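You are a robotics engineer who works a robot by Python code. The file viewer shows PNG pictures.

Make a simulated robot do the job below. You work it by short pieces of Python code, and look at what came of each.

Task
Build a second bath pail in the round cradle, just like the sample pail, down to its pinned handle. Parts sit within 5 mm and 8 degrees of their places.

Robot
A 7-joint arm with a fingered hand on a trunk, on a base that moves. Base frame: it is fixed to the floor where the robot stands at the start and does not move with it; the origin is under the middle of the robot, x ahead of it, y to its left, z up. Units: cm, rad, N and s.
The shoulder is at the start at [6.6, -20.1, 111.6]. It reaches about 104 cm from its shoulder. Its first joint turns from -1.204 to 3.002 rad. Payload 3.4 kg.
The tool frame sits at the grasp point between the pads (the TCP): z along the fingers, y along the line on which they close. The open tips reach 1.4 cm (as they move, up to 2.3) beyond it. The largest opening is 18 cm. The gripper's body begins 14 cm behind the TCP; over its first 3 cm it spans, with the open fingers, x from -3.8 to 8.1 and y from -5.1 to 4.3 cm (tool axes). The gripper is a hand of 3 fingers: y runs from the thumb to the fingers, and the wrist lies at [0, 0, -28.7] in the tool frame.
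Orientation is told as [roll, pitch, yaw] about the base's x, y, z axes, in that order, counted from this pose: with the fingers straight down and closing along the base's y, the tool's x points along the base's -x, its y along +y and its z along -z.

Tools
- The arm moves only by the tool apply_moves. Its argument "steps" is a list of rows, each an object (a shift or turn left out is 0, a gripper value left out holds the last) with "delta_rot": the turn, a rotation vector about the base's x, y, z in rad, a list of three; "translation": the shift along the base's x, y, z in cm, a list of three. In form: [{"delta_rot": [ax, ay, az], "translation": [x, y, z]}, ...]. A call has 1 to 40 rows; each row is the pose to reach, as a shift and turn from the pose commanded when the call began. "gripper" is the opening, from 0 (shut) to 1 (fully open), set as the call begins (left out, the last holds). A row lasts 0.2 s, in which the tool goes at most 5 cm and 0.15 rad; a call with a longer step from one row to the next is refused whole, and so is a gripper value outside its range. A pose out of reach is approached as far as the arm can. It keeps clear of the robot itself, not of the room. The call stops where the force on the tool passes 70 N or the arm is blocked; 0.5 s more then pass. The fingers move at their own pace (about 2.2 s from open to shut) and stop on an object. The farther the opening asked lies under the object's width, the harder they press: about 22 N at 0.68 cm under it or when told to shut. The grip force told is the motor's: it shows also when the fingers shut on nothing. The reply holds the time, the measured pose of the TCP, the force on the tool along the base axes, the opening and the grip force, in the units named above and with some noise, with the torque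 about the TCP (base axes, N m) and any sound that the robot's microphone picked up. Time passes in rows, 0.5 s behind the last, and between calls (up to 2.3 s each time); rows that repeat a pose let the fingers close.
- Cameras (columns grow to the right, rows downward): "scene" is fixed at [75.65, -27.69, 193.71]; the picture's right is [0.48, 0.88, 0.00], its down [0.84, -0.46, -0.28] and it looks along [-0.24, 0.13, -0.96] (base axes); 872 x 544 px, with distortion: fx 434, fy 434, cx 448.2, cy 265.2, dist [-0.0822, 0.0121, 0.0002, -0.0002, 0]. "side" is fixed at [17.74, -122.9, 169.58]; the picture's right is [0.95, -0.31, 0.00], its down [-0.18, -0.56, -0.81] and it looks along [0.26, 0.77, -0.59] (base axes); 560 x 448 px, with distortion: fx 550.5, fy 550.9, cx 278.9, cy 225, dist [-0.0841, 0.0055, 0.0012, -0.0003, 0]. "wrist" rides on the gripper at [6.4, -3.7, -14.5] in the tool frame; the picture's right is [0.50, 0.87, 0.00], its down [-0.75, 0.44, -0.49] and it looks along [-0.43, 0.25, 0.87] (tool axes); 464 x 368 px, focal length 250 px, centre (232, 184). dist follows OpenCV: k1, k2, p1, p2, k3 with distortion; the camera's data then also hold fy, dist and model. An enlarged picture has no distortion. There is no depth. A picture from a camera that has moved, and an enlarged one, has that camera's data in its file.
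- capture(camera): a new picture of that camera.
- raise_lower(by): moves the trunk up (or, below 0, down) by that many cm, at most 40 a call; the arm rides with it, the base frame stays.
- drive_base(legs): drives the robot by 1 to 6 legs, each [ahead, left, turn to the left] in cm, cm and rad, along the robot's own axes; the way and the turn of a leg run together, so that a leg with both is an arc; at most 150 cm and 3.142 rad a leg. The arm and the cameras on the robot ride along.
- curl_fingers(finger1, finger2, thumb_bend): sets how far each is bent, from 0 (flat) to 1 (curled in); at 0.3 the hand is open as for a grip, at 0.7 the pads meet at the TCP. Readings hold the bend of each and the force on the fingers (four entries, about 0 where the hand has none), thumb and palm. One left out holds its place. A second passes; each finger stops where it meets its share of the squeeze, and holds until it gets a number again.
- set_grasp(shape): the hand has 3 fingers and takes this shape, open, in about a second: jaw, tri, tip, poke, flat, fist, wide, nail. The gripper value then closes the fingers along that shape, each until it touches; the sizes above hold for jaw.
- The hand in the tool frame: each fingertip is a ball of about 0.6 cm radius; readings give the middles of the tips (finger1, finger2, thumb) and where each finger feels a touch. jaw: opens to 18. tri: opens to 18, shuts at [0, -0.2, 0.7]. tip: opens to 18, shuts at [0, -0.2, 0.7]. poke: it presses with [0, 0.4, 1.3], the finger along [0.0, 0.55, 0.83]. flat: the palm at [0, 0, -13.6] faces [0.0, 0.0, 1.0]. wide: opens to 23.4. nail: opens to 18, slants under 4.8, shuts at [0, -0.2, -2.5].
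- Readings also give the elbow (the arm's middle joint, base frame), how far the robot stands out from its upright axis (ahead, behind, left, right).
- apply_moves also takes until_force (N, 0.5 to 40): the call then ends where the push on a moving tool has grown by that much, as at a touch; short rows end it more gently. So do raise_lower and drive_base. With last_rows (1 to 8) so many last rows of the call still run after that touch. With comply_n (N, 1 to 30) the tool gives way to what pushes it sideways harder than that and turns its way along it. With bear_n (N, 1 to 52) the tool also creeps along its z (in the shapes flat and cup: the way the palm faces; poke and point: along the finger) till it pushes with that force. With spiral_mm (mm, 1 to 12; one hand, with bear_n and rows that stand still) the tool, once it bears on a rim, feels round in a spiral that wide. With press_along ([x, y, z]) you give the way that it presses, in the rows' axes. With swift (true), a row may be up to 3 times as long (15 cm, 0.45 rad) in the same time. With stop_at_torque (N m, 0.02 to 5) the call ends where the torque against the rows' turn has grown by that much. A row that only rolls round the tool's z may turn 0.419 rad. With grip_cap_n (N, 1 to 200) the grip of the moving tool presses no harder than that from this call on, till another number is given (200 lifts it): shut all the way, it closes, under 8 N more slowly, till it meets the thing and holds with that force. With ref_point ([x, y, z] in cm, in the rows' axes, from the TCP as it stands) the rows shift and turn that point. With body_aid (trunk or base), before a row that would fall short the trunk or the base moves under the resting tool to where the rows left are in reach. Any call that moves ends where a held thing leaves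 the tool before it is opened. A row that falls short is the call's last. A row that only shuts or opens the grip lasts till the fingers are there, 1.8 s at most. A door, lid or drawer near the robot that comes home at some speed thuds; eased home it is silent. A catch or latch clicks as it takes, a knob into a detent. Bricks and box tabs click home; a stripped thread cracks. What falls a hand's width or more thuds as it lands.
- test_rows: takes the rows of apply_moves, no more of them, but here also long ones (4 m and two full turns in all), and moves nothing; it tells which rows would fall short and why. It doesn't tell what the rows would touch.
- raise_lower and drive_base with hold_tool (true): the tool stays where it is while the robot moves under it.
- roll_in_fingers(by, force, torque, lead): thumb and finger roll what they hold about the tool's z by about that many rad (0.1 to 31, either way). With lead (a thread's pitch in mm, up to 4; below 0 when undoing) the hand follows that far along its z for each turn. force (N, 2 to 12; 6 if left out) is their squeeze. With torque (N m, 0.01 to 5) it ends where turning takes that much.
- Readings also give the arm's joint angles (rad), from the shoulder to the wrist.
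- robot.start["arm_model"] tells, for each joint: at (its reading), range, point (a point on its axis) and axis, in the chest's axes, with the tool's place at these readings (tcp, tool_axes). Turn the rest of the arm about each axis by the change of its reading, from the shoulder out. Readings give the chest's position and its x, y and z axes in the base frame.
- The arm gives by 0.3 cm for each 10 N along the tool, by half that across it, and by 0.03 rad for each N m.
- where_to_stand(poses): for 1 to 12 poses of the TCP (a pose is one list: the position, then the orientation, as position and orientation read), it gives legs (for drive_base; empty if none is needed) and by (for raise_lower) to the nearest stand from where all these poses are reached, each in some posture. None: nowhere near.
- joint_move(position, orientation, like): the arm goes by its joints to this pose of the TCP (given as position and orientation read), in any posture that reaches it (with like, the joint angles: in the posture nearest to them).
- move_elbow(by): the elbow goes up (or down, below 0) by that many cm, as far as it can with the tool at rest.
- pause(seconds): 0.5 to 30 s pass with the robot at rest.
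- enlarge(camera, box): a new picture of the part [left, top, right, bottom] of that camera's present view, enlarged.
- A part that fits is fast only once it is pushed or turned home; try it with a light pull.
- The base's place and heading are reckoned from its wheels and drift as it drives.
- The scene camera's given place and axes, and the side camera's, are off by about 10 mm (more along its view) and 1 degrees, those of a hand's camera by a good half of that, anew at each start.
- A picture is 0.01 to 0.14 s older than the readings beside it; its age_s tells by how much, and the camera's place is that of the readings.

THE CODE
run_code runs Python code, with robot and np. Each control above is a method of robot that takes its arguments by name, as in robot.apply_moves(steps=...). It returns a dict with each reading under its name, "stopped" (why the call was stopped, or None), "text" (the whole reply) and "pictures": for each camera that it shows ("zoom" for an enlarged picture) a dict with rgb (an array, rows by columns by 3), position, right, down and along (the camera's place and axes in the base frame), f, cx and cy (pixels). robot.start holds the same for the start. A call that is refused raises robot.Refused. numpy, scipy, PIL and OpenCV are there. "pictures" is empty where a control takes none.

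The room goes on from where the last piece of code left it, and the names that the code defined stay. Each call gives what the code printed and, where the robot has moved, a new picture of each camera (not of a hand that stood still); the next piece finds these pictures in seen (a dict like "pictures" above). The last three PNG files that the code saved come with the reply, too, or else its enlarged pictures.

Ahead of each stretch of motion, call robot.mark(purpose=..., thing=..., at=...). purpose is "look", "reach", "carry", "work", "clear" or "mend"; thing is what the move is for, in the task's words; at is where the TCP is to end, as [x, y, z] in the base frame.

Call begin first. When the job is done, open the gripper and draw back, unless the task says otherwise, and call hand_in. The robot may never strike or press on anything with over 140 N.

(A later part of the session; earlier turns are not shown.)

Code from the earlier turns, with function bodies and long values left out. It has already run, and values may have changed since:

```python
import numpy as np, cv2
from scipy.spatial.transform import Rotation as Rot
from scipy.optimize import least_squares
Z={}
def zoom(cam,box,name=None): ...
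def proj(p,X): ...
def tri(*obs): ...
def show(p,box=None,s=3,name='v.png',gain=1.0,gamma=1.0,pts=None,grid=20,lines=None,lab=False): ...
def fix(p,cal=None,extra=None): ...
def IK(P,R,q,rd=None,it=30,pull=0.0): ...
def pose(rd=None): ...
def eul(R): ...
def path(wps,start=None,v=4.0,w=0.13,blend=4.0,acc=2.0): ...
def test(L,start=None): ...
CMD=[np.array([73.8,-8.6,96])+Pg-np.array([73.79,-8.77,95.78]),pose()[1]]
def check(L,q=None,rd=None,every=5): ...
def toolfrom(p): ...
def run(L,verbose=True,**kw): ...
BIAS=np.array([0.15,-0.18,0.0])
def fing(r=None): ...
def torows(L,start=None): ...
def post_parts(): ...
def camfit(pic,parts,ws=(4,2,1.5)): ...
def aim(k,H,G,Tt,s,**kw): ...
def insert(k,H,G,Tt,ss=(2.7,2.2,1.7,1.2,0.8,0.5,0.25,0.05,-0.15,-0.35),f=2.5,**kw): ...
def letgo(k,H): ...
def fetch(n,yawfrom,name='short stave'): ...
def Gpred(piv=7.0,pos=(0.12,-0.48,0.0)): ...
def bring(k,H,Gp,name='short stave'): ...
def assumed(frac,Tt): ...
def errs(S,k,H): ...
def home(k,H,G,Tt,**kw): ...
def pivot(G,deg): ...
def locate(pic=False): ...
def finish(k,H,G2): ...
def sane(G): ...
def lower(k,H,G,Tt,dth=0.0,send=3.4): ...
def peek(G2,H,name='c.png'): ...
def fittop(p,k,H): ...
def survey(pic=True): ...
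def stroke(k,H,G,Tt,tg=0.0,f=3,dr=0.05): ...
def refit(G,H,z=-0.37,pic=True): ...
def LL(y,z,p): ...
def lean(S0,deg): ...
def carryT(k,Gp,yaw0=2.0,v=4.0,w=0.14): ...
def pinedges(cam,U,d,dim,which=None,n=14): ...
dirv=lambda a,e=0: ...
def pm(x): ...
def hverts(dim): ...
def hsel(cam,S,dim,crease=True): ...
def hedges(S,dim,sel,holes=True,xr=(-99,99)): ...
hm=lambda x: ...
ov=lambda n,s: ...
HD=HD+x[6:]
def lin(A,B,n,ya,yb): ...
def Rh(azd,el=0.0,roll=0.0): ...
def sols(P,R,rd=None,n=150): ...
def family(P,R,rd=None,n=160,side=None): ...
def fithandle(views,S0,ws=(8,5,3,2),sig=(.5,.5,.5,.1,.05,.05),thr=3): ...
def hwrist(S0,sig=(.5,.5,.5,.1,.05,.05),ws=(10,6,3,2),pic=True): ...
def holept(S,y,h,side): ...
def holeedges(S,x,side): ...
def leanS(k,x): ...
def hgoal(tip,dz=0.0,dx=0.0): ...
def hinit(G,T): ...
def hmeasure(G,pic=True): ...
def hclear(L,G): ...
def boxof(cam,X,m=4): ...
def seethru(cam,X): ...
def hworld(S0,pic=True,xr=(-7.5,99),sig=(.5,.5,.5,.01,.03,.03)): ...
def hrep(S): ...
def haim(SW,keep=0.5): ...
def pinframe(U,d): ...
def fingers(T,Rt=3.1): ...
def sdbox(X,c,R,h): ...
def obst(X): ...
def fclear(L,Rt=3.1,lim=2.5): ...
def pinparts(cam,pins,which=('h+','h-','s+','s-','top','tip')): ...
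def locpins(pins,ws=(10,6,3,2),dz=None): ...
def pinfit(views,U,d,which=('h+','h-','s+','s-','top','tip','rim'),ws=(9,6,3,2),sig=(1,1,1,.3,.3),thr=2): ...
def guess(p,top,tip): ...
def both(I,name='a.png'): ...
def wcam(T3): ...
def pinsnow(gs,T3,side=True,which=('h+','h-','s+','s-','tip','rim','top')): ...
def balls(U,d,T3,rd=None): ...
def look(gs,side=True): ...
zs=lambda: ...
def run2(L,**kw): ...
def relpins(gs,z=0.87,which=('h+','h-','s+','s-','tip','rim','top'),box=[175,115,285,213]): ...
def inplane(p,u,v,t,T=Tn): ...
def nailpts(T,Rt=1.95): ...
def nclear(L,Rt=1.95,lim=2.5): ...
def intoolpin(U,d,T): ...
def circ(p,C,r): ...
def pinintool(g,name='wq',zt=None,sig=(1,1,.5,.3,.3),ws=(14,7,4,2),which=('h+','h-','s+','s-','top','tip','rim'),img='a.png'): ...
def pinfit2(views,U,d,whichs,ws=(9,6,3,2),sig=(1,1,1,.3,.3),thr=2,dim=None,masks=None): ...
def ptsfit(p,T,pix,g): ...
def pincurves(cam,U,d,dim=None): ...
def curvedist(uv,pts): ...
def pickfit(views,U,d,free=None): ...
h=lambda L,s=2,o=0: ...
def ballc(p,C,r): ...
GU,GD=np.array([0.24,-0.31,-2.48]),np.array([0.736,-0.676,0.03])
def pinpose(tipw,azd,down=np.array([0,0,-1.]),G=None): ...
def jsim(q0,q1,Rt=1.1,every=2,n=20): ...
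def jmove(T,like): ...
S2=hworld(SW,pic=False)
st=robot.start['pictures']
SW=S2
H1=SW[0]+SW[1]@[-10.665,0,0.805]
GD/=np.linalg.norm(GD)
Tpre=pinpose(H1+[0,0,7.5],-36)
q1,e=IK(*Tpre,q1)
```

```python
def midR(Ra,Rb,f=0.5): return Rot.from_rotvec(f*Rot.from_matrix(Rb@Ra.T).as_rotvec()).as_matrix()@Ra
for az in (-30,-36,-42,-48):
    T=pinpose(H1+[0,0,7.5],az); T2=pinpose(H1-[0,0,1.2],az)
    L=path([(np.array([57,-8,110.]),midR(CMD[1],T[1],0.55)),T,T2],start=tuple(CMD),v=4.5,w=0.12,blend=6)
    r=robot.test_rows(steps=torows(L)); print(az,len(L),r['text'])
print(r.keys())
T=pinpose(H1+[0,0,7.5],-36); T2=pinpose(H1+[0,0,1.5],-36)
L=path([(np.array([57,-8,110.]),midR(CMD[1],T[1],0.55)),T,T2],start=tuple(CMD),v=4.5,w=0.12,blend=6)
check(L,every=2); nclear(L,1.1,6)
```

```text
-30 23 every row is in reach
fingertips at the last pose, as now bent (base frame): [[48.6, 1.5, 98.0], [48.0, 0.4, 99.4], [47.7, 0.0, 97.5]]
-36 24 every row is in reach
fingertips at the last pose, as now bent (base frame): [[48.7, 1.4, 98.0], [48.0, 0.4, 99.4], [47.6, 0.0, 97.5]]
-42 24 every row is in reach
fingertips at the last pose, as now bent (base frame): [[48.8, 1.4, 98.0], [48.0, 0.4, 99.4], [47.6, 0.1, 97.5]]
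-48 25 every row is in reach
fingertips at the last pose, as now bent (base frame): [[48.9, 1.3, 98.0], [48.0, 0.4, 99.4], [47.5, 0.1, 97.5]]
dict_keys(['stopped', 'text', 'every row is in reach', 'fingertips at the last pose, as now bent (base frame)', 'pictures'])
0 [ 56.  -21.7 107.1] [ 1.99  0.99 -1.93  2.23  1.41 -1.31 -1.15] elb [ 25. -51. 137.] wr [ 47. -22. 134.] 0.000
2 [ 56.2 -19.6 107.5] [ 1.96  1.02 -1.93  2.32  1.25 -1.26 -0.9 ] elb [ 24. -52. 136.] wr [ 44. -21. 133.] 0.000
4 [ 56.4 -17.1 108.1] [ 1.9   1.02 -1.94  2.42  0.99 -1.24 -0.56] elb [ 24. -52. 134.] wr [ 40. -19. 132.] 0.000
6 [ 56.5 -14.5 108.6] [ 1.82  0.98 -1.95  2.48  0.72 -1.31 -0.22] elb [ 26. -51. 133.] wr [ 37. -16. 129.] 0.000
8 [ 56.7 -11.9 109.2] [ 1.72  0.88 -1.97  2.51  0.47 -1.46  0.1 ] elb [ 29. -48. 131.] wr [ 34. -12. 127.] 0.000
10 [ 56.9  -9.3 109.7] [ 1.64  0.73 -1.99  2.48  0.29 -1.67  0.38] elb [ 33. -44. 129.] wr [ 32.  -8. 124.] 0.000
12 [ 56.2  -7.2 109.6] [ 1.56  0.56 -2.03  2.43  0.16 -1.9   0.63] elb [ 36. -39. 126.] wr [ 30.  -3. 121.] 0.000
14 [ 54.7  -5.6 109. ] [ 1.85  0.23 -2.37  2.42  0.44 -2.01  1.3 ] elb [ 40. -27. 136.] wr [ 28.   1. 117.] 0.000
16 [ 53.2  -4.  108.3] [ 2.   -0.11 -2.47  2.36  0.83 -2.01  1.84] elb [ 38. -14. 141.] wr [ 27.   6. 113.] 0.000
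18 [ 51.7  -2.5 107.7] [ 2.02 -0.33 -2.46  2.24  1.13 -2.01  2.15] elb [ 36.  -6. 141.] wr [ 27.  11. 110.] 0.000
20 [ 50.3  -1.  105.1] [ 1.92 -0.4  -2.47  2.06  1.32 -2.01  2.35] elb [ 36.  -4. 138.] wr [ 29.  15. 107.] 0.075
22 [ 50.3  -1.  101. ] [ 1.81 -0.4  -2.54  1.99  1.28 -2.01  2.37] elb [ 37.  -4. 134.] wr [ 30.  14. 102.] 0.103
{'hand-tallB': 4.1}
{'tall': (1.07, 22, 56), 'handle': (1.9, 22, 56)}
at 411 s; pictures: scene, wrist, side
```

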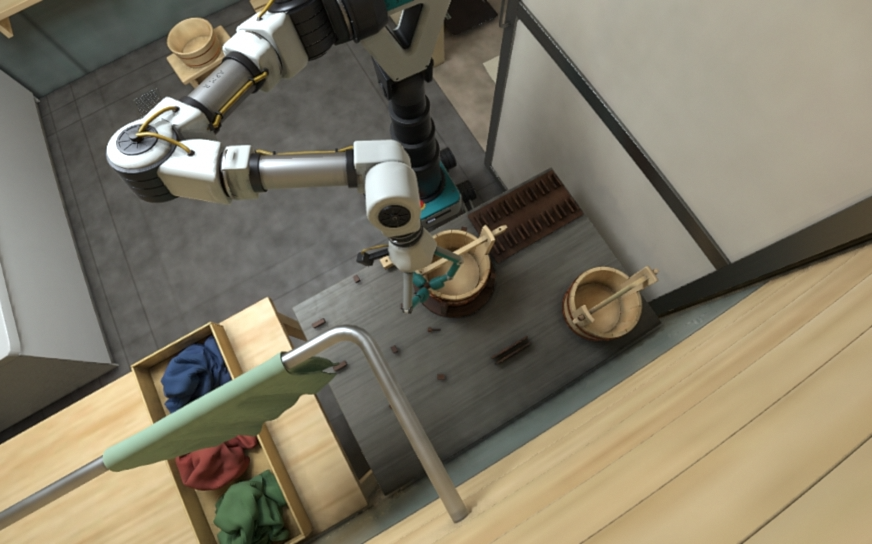

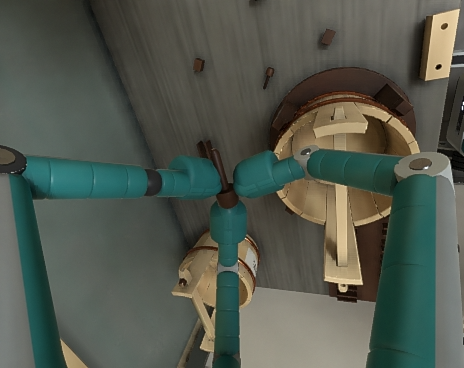

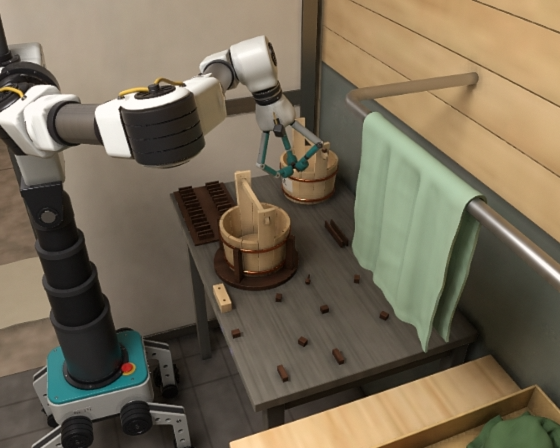

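```python
az=-40
T=pinpose(H1+[0,0,8],az); T2=pinpose(H1+[0,0,2.5],az)
L=path([(np.array([57,-8,110.]),midR(CMD[1],T[1],0.55)),T,(T2[0],T2[1],2.5)],start=tuple(CMD),v=4.5,w=0.12,blend=6)
print(len(L),test(L)); nclear(L,1.1,5)
r=run(L+[L[-1]]); fing(); print(r['joint angles'],r['elbow'],r['chest position'])
zoom('wrist',[175,135,285,222],'wq')
```

```text
24 every row is in reach
fingertips at the last pose, as now bent (base frame): [[48.7, 1.4, 101.7], [48.0, 0.4, 103.1], [47.6, 0.0, 101.2]]
{'tall': (1.67, 23, 56), 'handle': (2.83, 23, 56)}
t 417.3 P [ 50.2   -1.02 101.92] O [  87.66  -45.61 -128.29] F [0.1, 1.0, 0.2] M [0.01, 0.01, 0.03] w 1.05 ff 5.2 stop None
   err [ 0.165 -0.071 -0.116] [-0.   -0.11  0.04]
   tips [[0.89, 0.51, -2.49], [-1.09, 0.61, -2.5], [-0.08, -1.14, -2.53]] ff [2.7, 4.2, 0.1, 0.0, 6.5, 0.0] touch [[0.5, 0.27, -2.59], [-0.8, 0.34, -2.51], [-0.15, -0.77, -2.48]] bend [0.73, 0.73, 0.48] meanF None
[0.244, -0.115, -1.079, 1.581, -1.449, -1.806, 0.559] [12.87, -12.51, 91.78] [0.85, -0.11, 128.29]
at 417 s; pictures: scene, wrist, side, 617_zoom.png
```

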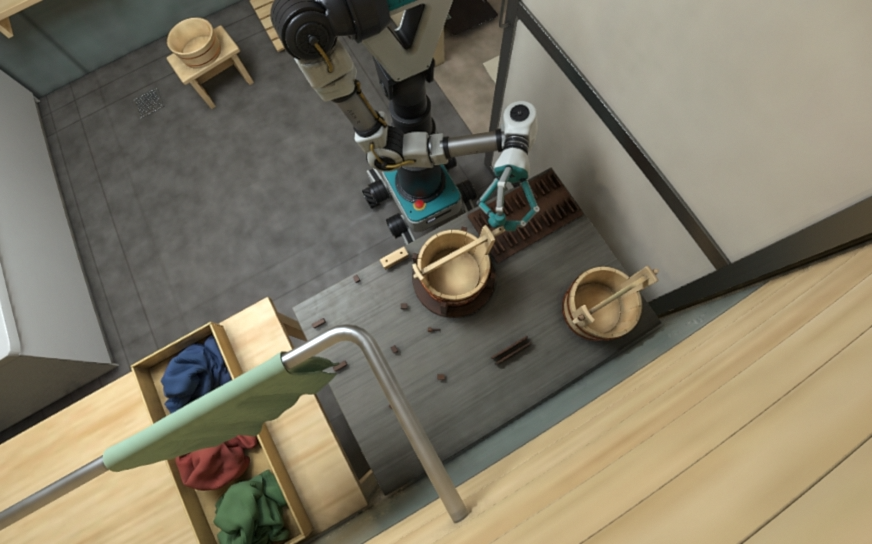

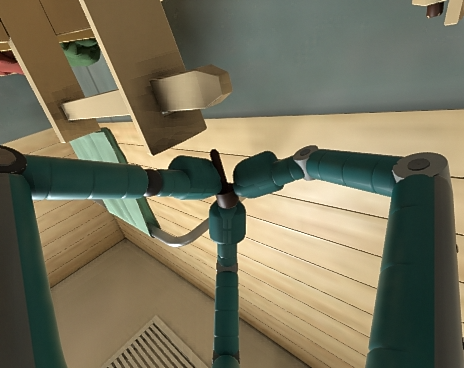

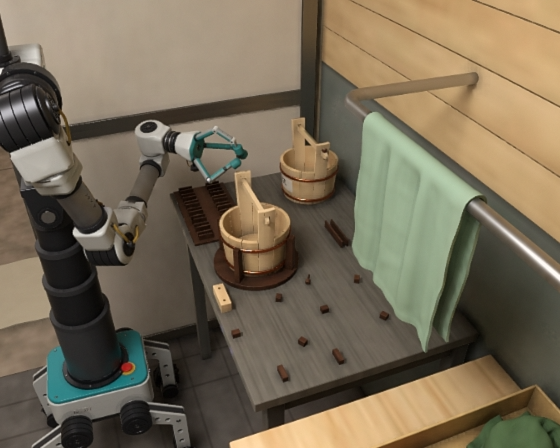

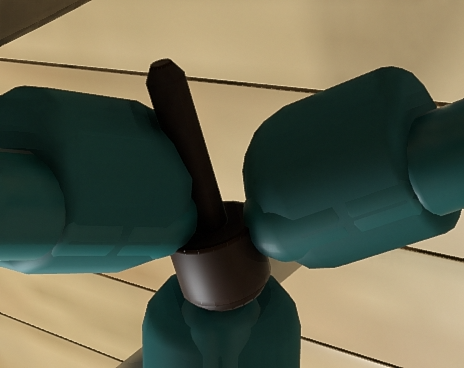

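```python
def tipnow():
    T=(pose()[0]+BIAS,pose()[1]); return T[0]+T[1]@(GU+2.4*GD),T[0]+T[1]@GU,T[1]@GD
def look3(H,wbox=[120,35,290,222]):
    tp,U,d=tipnow()
    pts=[H+[a,b,c] for a in (-3,3) for b in (-4,3) for c in (-2,7)]
    zoom('scene',boxof('scene',pts,1),'is'); zoom('side',boxof('side',pts,1),'id'); zoom('wrist',wbox,'iw'); zoom('wrist',[175,135,285,222],'wq')
    I=[]
    for n,s in (('is',1.5),('id',2),('iw',2.2)):
        p=fix(n); print(n,p['rgb'].shape)
        L=[proj(p,X) for X,_ in pinparts(p['position'],[(U,d)],None)]+[proj(p,X) for X,_ in hedges(SW,HD,hsel(p['position'],SW,HD))]
        show(p,s=s,name={'is':'a.png','id':'b.png','iw':'c.png'}[n],grid=40,gain=1.5,lines=L)
look3(H1); print(tipnow(),H1)
```

```text
is (545, 872, 3)
id (445, 560, 3)
iw (368, 464, 3)
(array([48.411,  0.358, 99.203]), array([ 48.407,   0.358, 101.603]), array([ 0.002, -0.   , -1.   ])) [48.242  0.431 96.822]
at 417 s; pictures: a.png, b.png, c.png
```

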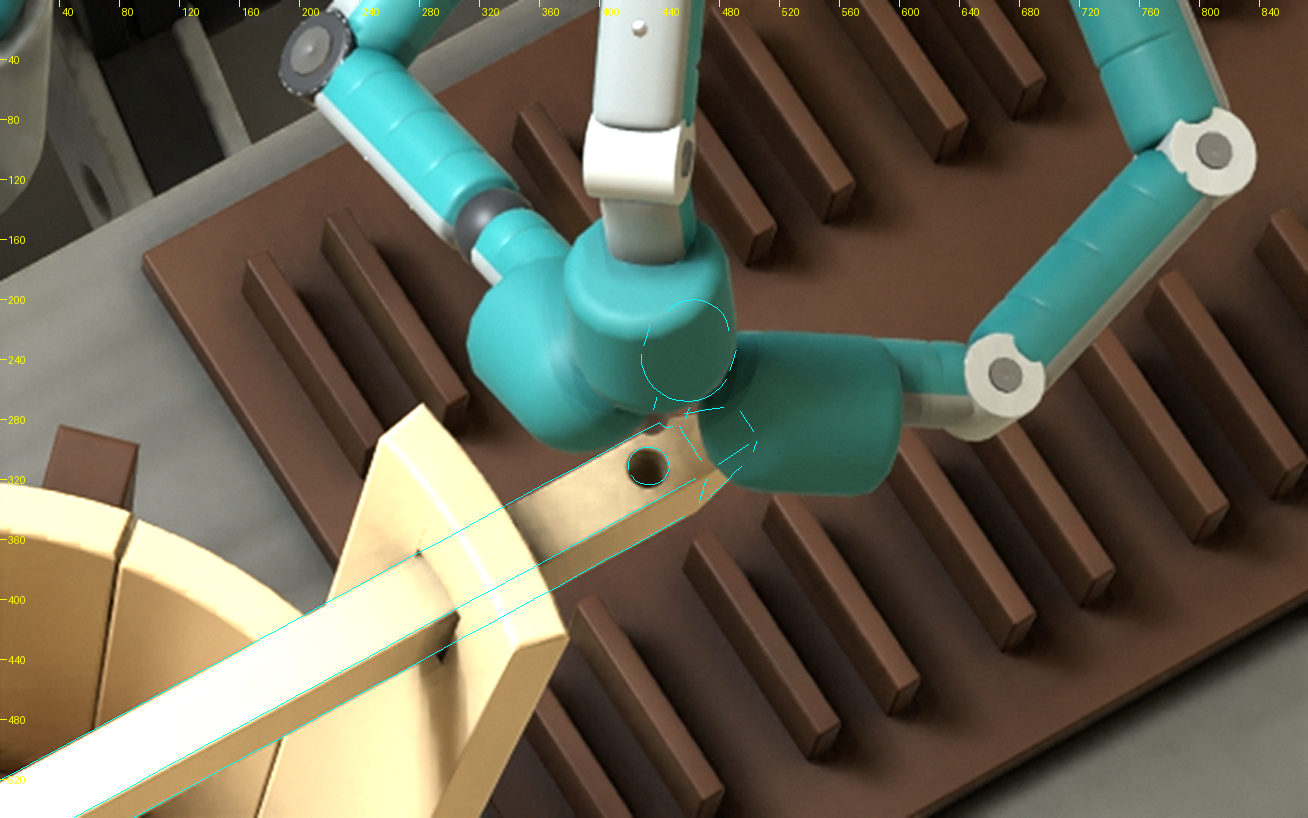

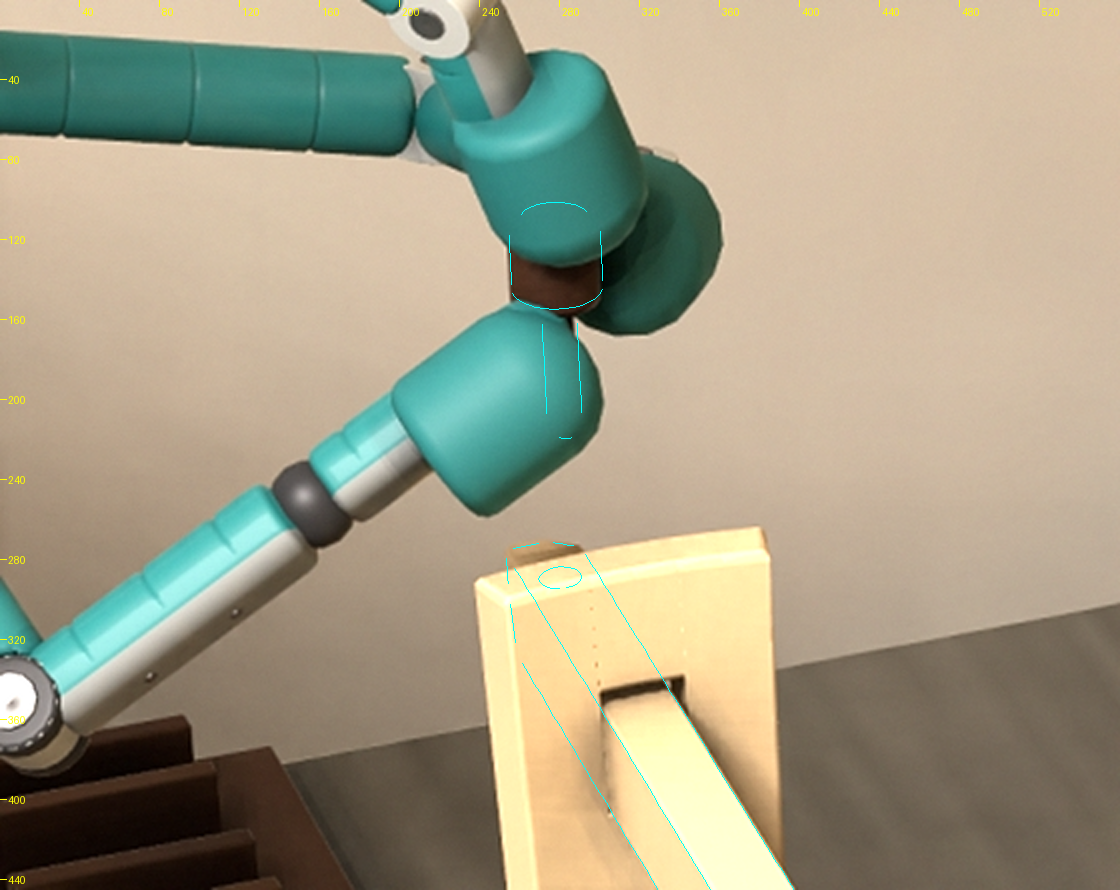

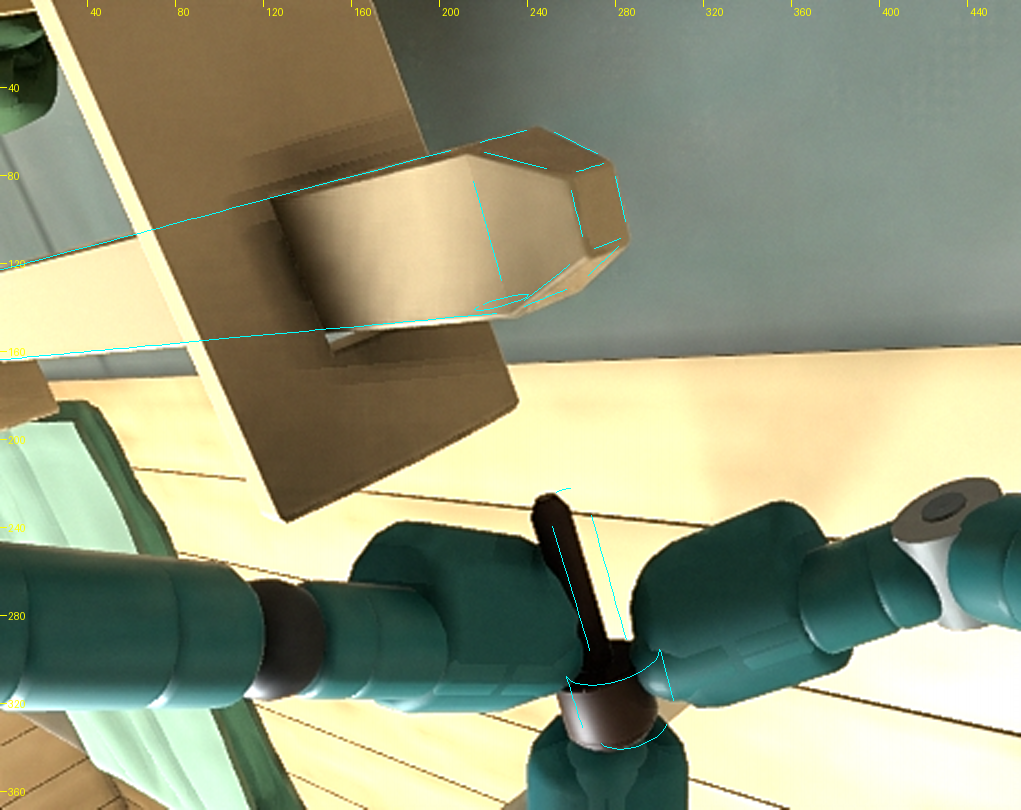

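```python
def relwrist(name,S,xr):
    "the wrist picture, shifted so that the handle's end fits its known pose"
    p=fix(name); S1,e,n=fithandle([(p,xr,1)],S,ws=(6,4,2),sig=(.3,.3,.3,.002,.002,.002)); sh=S1[0]-S[0]; print('wrist sees handle off by',sh.round(2),'fit %.2f/%d'%(e,n)); q=dict(p); q['position']=p['position']-sh; return q
pw=relwrist('iw',SW,(-13,-8.0))
Tq=toolfrom(Z['wq']); pq=fix('wq')
Uw,dw,e,n=pinfit([pq],Tq[0]+Tq[1]@GU,Tq[1]@GD,which=('h+','h-','s+','s-','top','rim','tip'),ws=(5,3,2),sig=(1,1,1,.3,.3)); intoolpin(Uw,dw,Tq); print(e,n)
Uw,dw,e,n=pinfit2([pq],Tq[0]+Tq[1]@GU,Tq[1]@GD,[('h+','h-','s+','s-','top','rim','tip')],ws=(5,3,2)); intoolpin(Uw,dw,Tq); print(e,n)
print('tool by camera',Tq[0],'reading',pose()[0]+BIAS,'cmd',CMD[0]); print('tip by wrist',Tq[0]+Tq[1]@(GU+2.4*GD)+(pw['position']-fix('iw')['position']))
show(fix('is'),[390,240,480,340],s=8,name='a.png',gain=1.8,grid=10)
show(pq,s=2,name='b.png',gain=2.5,lines=[proj(pq,X) for X,_ in pinparts(pq['position'],[(Tq[0]+Tq[1]@GU,Tq[1]@GD)],None)])
show(pw,[150,40,330,260],s=4,name='c.png',gain=1.4,lines=[proj(pw,X) for X,_ in hedges(SW,HD,hsel(pw['position'],SW,HD))])
```

```text
wrist sees handle off by [0.34 0.12 0.13] fit 0.38/88
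   U tool [ 0.31 -0.37 -2.7 ] dir [ 0.702 -0.71   0.054] angle -45.4
0.2953629599766993 35
   U tool [ 0.39 -0.45 -2.76] dir [ 0.719 -0.693 -0.063] angle -44.0
0.13711916007372826 34
tool by camera [ 50.202  -1.312 101.935] reading [ 50.35  -1.2  101.92] cmd [ 50.185  -1.129 102.036]
tip by wrist [47.927  0.128 99.082]
at 417 s; pictures: a.png, b.png, c.png
```

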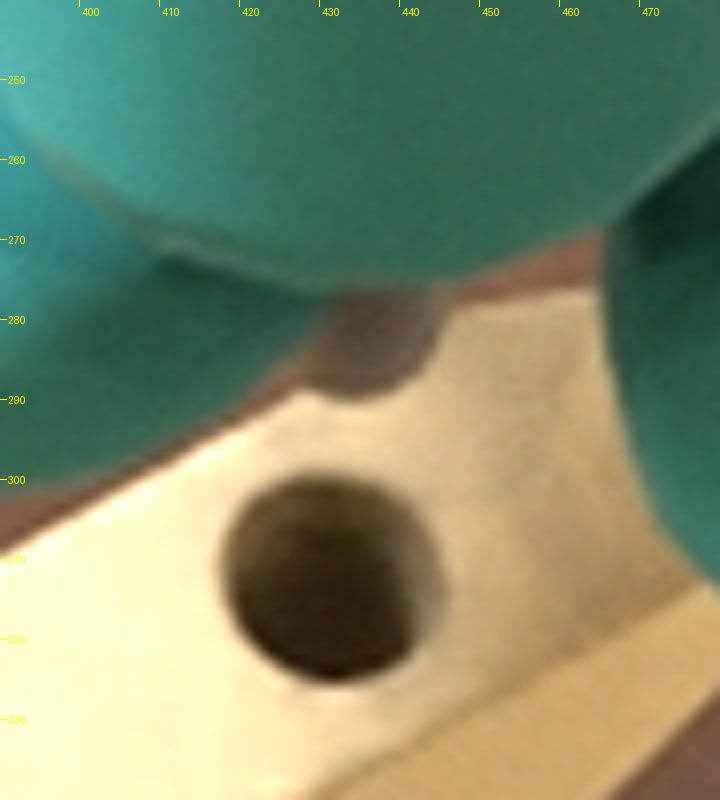

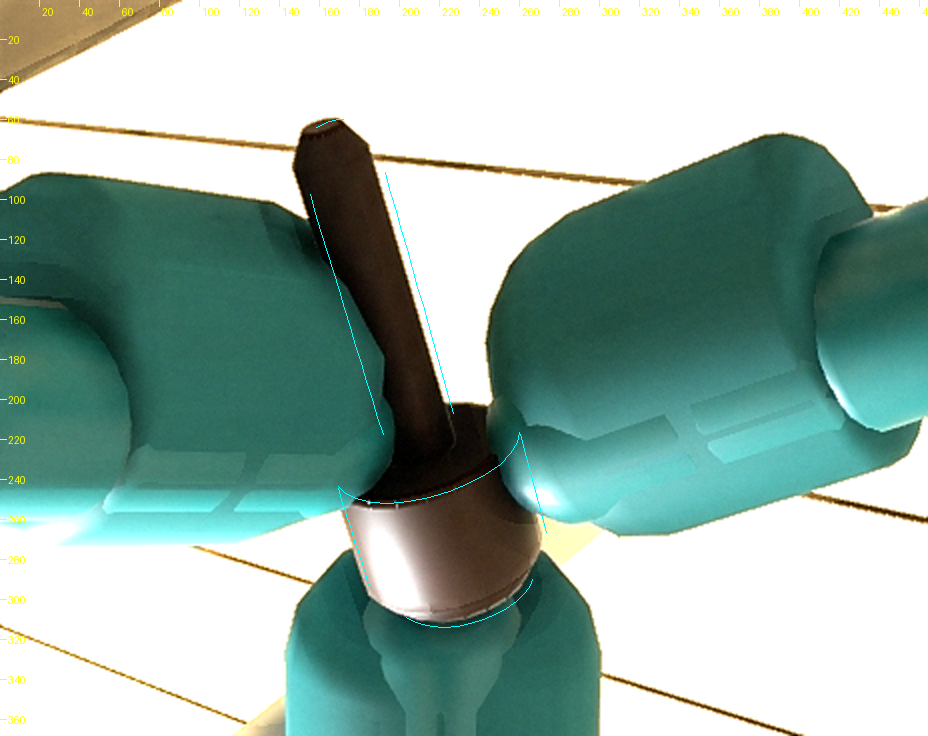

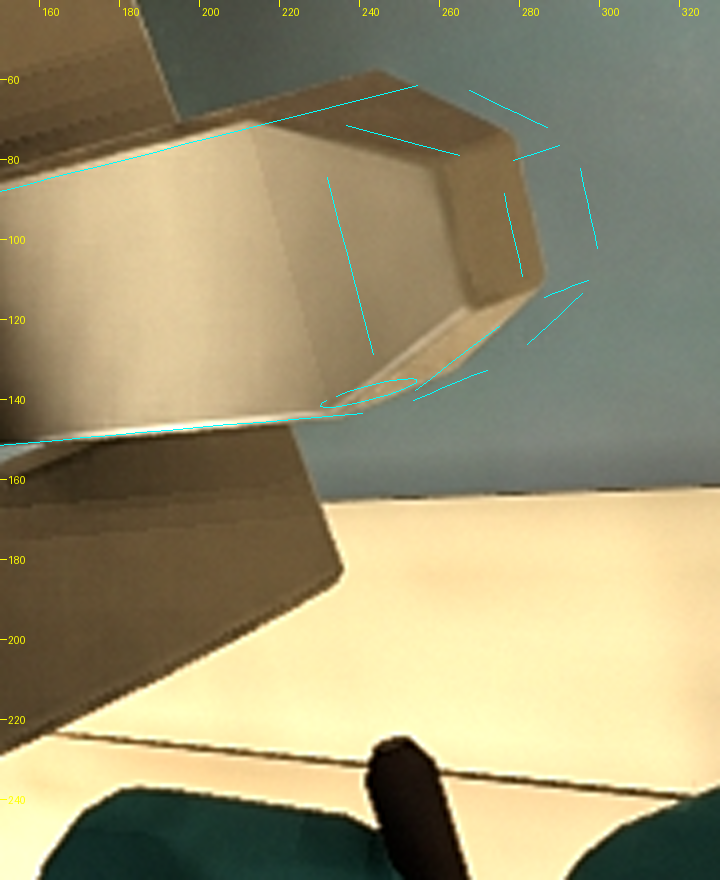

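```python
pi_=fix('is'); print('hole px',proj(pi_,H1[None]))
X,res=tri((pi_,435,279.7),(pq,166.5,78.3)); print(X,res,'rel hole',X-H1)
print('in tool',Tq[1].T@(X-Tq[0]),'model',GU+2.18*GD)
Xm=Tq[0]+Tq[1]@(GU+2.18*GD); print('model rel hole',Xm-H1, proj(pi_,Xm[None]),proj(pq,Xm[None]))
pw0=fix('iw'); V=hverts(HD)@SW[1].T+SW[0]; print(np.c_[hverts(HD),proj(pw0,V)].round(1))
print('hole axis',-SW[1][:,2])
```

```text
hole px [[432.772 310.983]]
[48.352  0.085 99.458] [0.0, 0.0] rel hole [ 0.11  -0.346  2.636]
in tool [ 1.729 -1.86  -2.249] model [ 1.8   -1.832 -2.415]
model rel hole [ 0.027 -0.185  2.61 ] [[439.097 273.872]] [[170.453  79.769]]
[[-12.5   0.3   0.4 286.  107.4]
 [-12.5  -0.3   0.4 266.6 114.7]
 [-12.5  -0.3  -0.4 258.2  79.6]
 [-12.5   0.3  -0.4 278.4  73.3]
 [-11.4   0.5   0.8 263.8 129.3]
 [-11.4  -0.5   0.8 232.1 142. ]
 [-11.4  -0.5  -0.8 211.3  66.9]
 [-11.4   0.5  -0.8 246.2  57.7]
 [ 11.4   0.5   0.8 -18.9 161.3]
 [ 11.4  -0.5   0.8 -39.  167.4]
 [ 11.4  -0.5  -0.8 -54.8 137.6]
 [ 11.4   0.5  -0.8 -33.8 132. ]
 [ 12.5   0.3   0.4 -32.7 155.3]
 [ 12.5  -0.3   0.4 -44.4 158.7]
 [ 12.5  -0.3  -0.4 -51.1 146.1]
 [ 12.5   0.3  -0.4 -39.2 142.8]]
hole axis [ 0.018  0.    -1.   ]
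at 417 s; pictures: none, as the robot has not moved
```

```python
P0,R0=CMD[0].copy(),CMD[1]
Pn=P0+[-0.09,0.32,-1.95]
L=path([(P0+[-0.09,0.32,-0.9],R0),(Pn,R0)],start=tuple(CMD),v=0.6,w=0.05,blend=1.0,acc=0.3)
r=run(L+[L[-1]]); fing()
def look2():
    pts=[H1+[a,b,c] for a in (-3,3) for b in (-4,3) for c in (-2,7)]
    zoom('scene',boxof('scene',pts,1),'is'); zoom('wrist',[150,85,280,222],'iw'); zoom('wrist',[175,135,285,222],'wq')
    pw=fix('iw'); show(fix('is'),[390,250,480,350],s=8,name='a.png',gain=1.8,grid=10)
    show(pw,s=2.2,name='b.png',gain=1.8,lines=[proj(pw,X) for X,_ in hedges(SW,HD,hsel(pw['position'],SW,HD))]); print(toolfrom(Z['wq'])[0],CMD[0])
look2()
```

```text
t 418.6 P [49.91 -0.75 99.91] O [  87.66  -45.61 -128.29] F [-0.5, 0.3, -0.3] M [-0.01, -0.02, 0.0] w 1.05 ff 5.5 stop None
   err [-0.035 -0.121 -0.176] [-0.   -0.11  0.04]
   tips [[0.89, 0.51, -2.49], [-1.09, 0.61, -2.5], [-0.08, -1.14, -2.53]] ff [2.7, 4.2, 0.1, 0.0, 6.5, 0.0] touch [[0.54, 0.24, -2.49], [-0.8, 0.33, -2.48], [-0.09, -0.87, -2.54]] bend [0.73, 0.73, 0.48] meanF None
[49.958 -0.942 99.837] [ 50.095  -0.809 100.086]
at 419 s; pictures: scene, wrist, side, a.png, b.png
```

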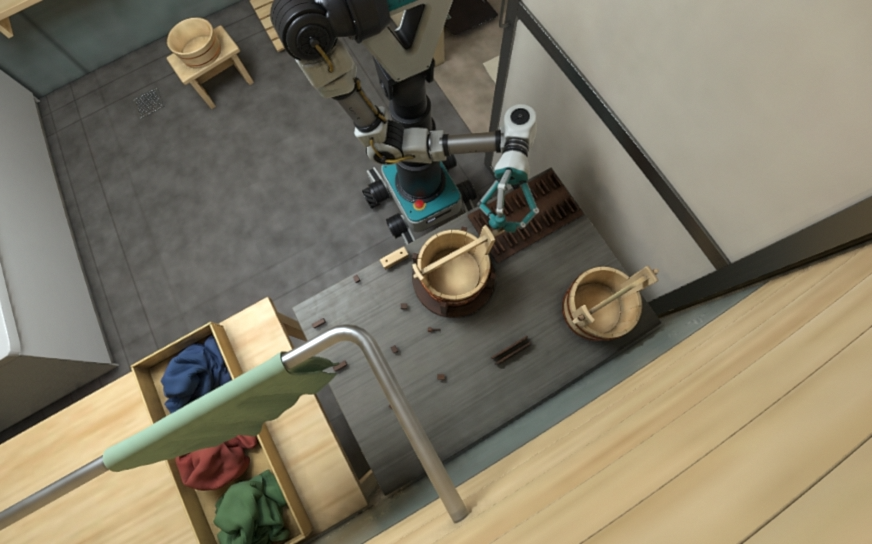

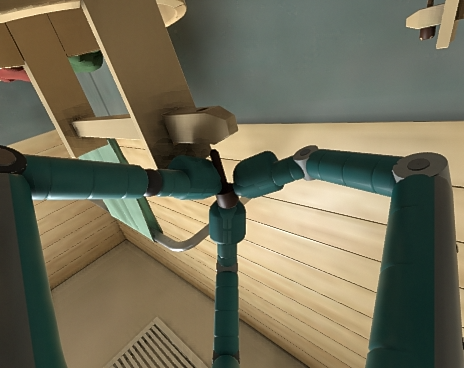

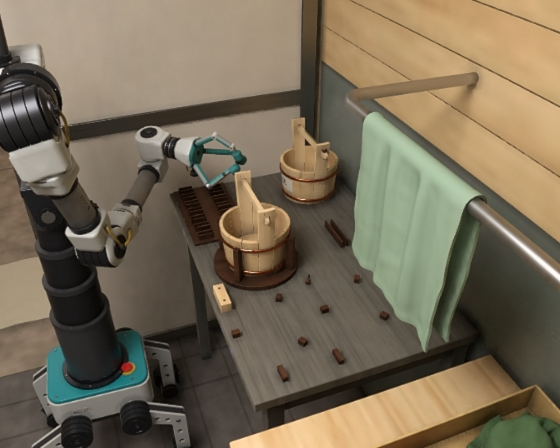

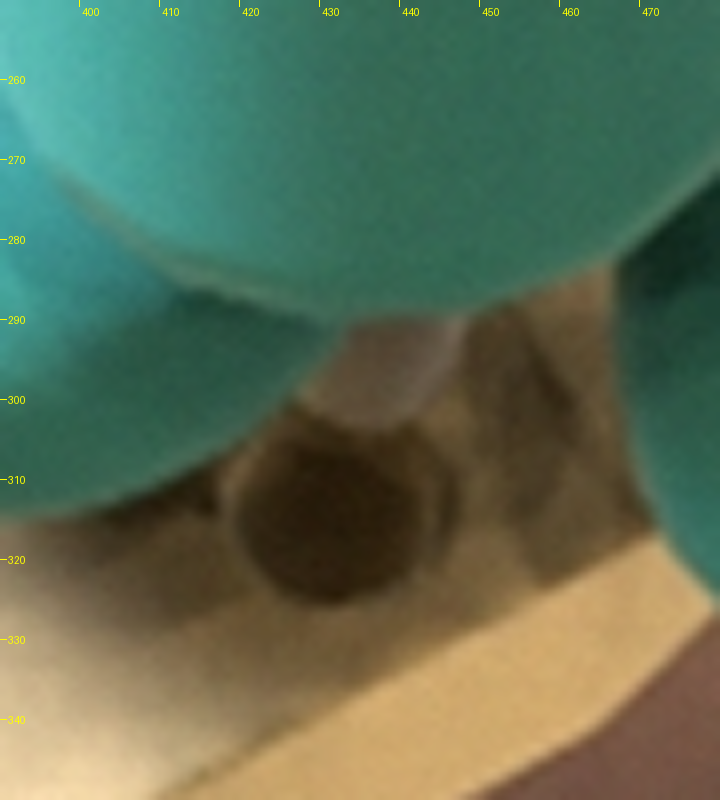

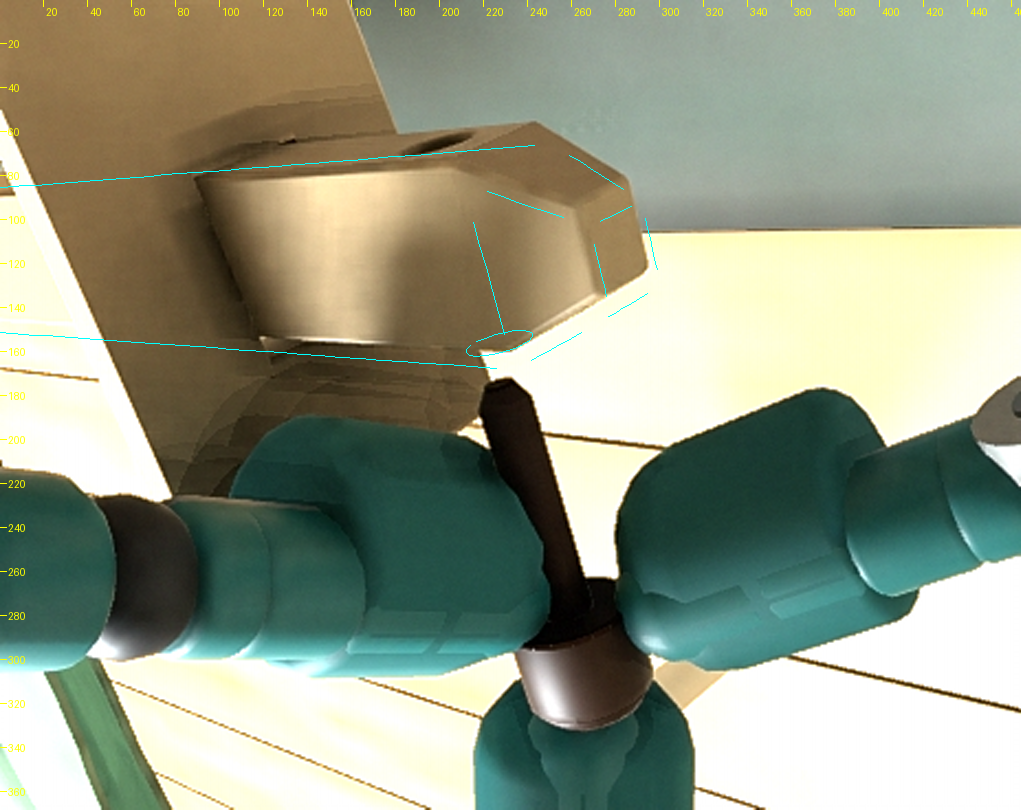

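```python
def regwrist(name,S,obs,s=2.2):
    p=fix(name); V=np.r_[hverts(HD),[[-HD[6],0,-HD[3]],[HD[6],0,-HD[3]]]]@S[1].T+S[0]; X=V[list(obs)]; uv=(np.array(list(obs.values()),float)+0.5)/s
    f=lambda x:np.r_[(proj(dict(p,position=p['position']+x),X)-uv).ravel(),x/0.12]
    R_=least_squares(f,np.zeros(3)); print('camera shift',R_.x.round(2),'res',R_.fun[:-3].round(1)); return R_.x
sh=regwrist('iw',SW,{0:(648,268),1:(598,294),2:(575,207),3:(630,178),5:(510,352),6:(455,168),7:(535,122),16:(440,143)})
pw=fix('iw'); pw=dict(pw,position=pw['position']+sh)
X,res=tri((fix('is'),437.3+0.8,293.3-1.3),(pw,*((np.array([505.5,406])+.5)/2.2))); print(X,res,'rel hole',X-H1)
```

```text
camera shift [-0.02  0.09  0.16] res [ 0.6 -1.   0.5 -0.6  1.3 -0.5  0.   1.4 -3.1 -0.6 -1.9 -2.2  2.9  1.5 -0.3  2.5]
[48.082  0.55  97.537] [0.02, 0.02] rel hole [-0.161  0.119  0.715]
at 419 s; pictures: none, as the robot has not moved
```

```python
P0=CMD[0].copy()
r=run([(P0+[0.09,-0.07,-0.15],R0),(P0+[0.14,-0.10,-0.35],R0),(P0+[0.14,-0.10,-0.35],R0)]); fing(); look2()
```

```text
t 419.5 P [50.09 -0.71 99.68] O [  87.66  -45.61 -128.29] F [-0.2, 0.0, 0.3] M [-0.01, -0.05, 0.02] w 1.05 ff 5.3 stop None
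   err [ 0.005  0.019 -0.056] [-0.   -0.11  0.04]
   tips [[0.89, 0.51, -2.49], [-1.09, 0.61, -2.5], [-0.08, -1.14, -2.53]] ff [2.7, 4.2, 0.0, 0.0, 6.4, 0.1] touch [[0.47, 0.15, -2.53], [-0.79, 0.34, -2.49], [-0.04, -0.79, -2.47]] bend [0.73, 0.73, 0.48] meanF None
[50.313 -1.004 99.623] [50.235 -0.909 99.736]
at 419 s; pictures: scene, wrist, side, a.png, b.png
```

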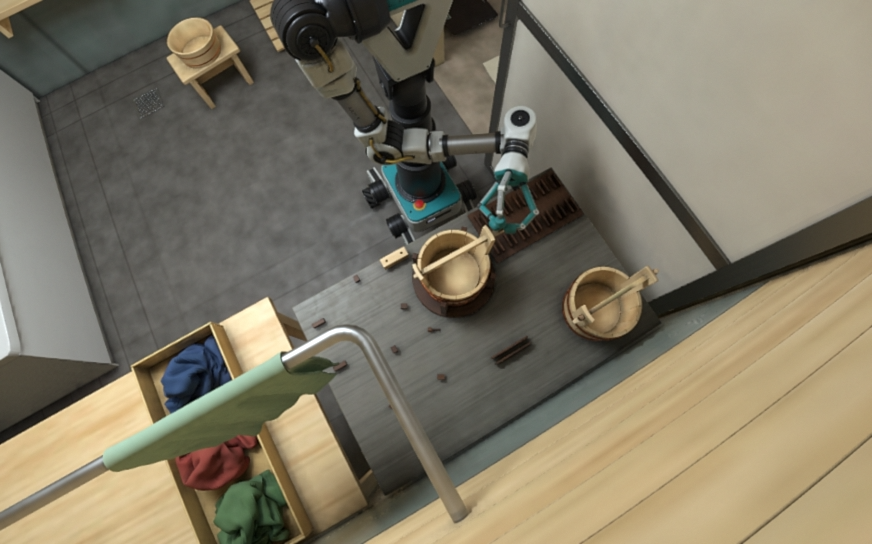

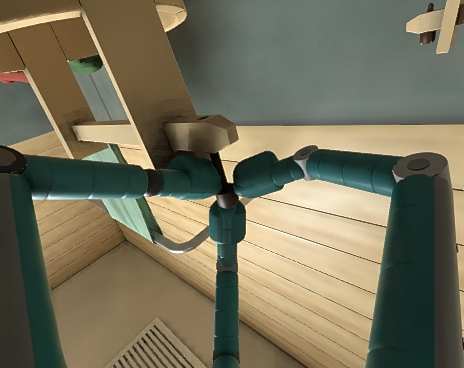

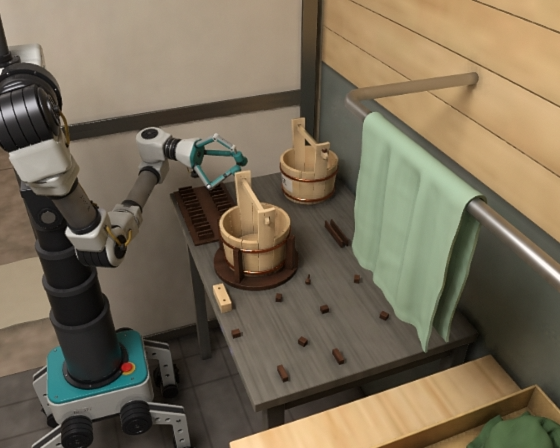

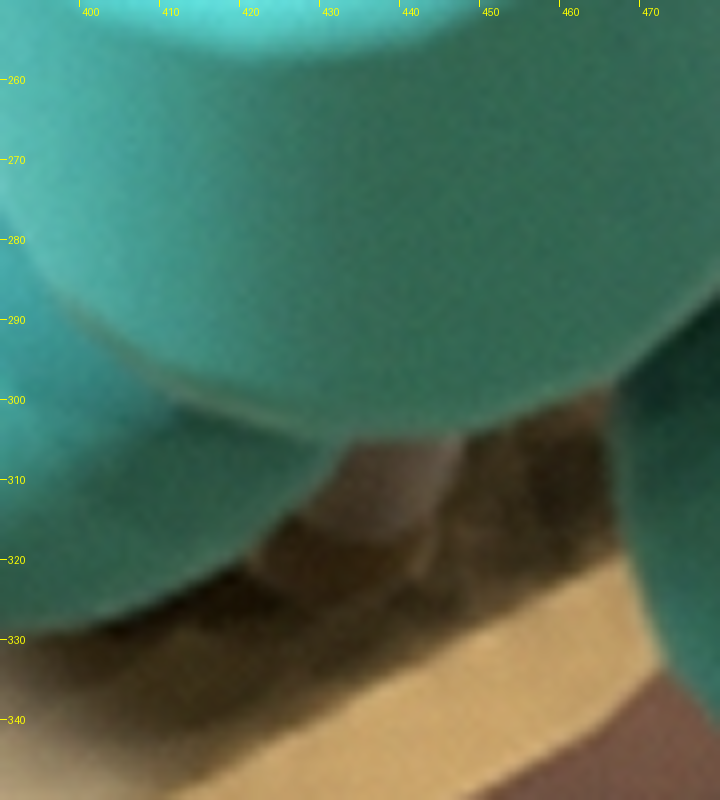

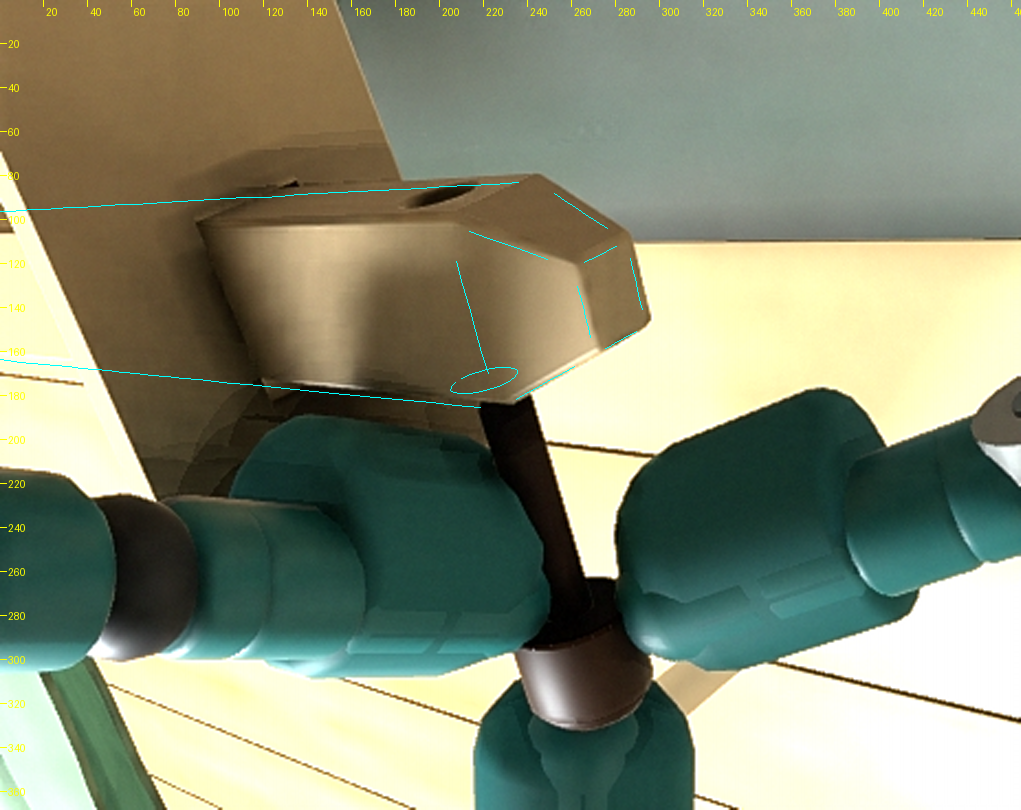

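```python
P0=CMD[0].copy()
L=[(P0+[-0.02+0.015*z,-0.04,-z],R0) for z in (0.1,0.22,0.36,0.52,0.7,0.88,1.04,1.17,1.25,1.25)]
r=run(L,until_force=2.5); fing(); look2()
```

```text
t 421.6 P [50.11 -0.78 98.48] O [  87.66  -45.61 -128.29] F [0.0, 0.0, 0.1] M [0.01, -0.02, 0.01] w 1.07 ff 5.1 stop None
   err [ 0.026 -0.011 -0.006] [-0.   -0.11  0.04]
   tips [[0.89, 0.51, -2.49], [-1.09, 0.61, -2.5], [-0.08, -1.14, -2.53]] ff [3.0, 3.9, 0.0, 0.0, 7.1, 0.0] touch [[0.61, 0.11, -2.57], [-0.83, 0.36, -2.49], [-0.05, -0.74, -2.47]] bend [0.73, 0.73, 0.48] meanF None
[50.288 -0.83  98.414] [50.234 -0.949 98.486]
at 422 s; pictures: scene, wrist, side, a.png, b.png
```

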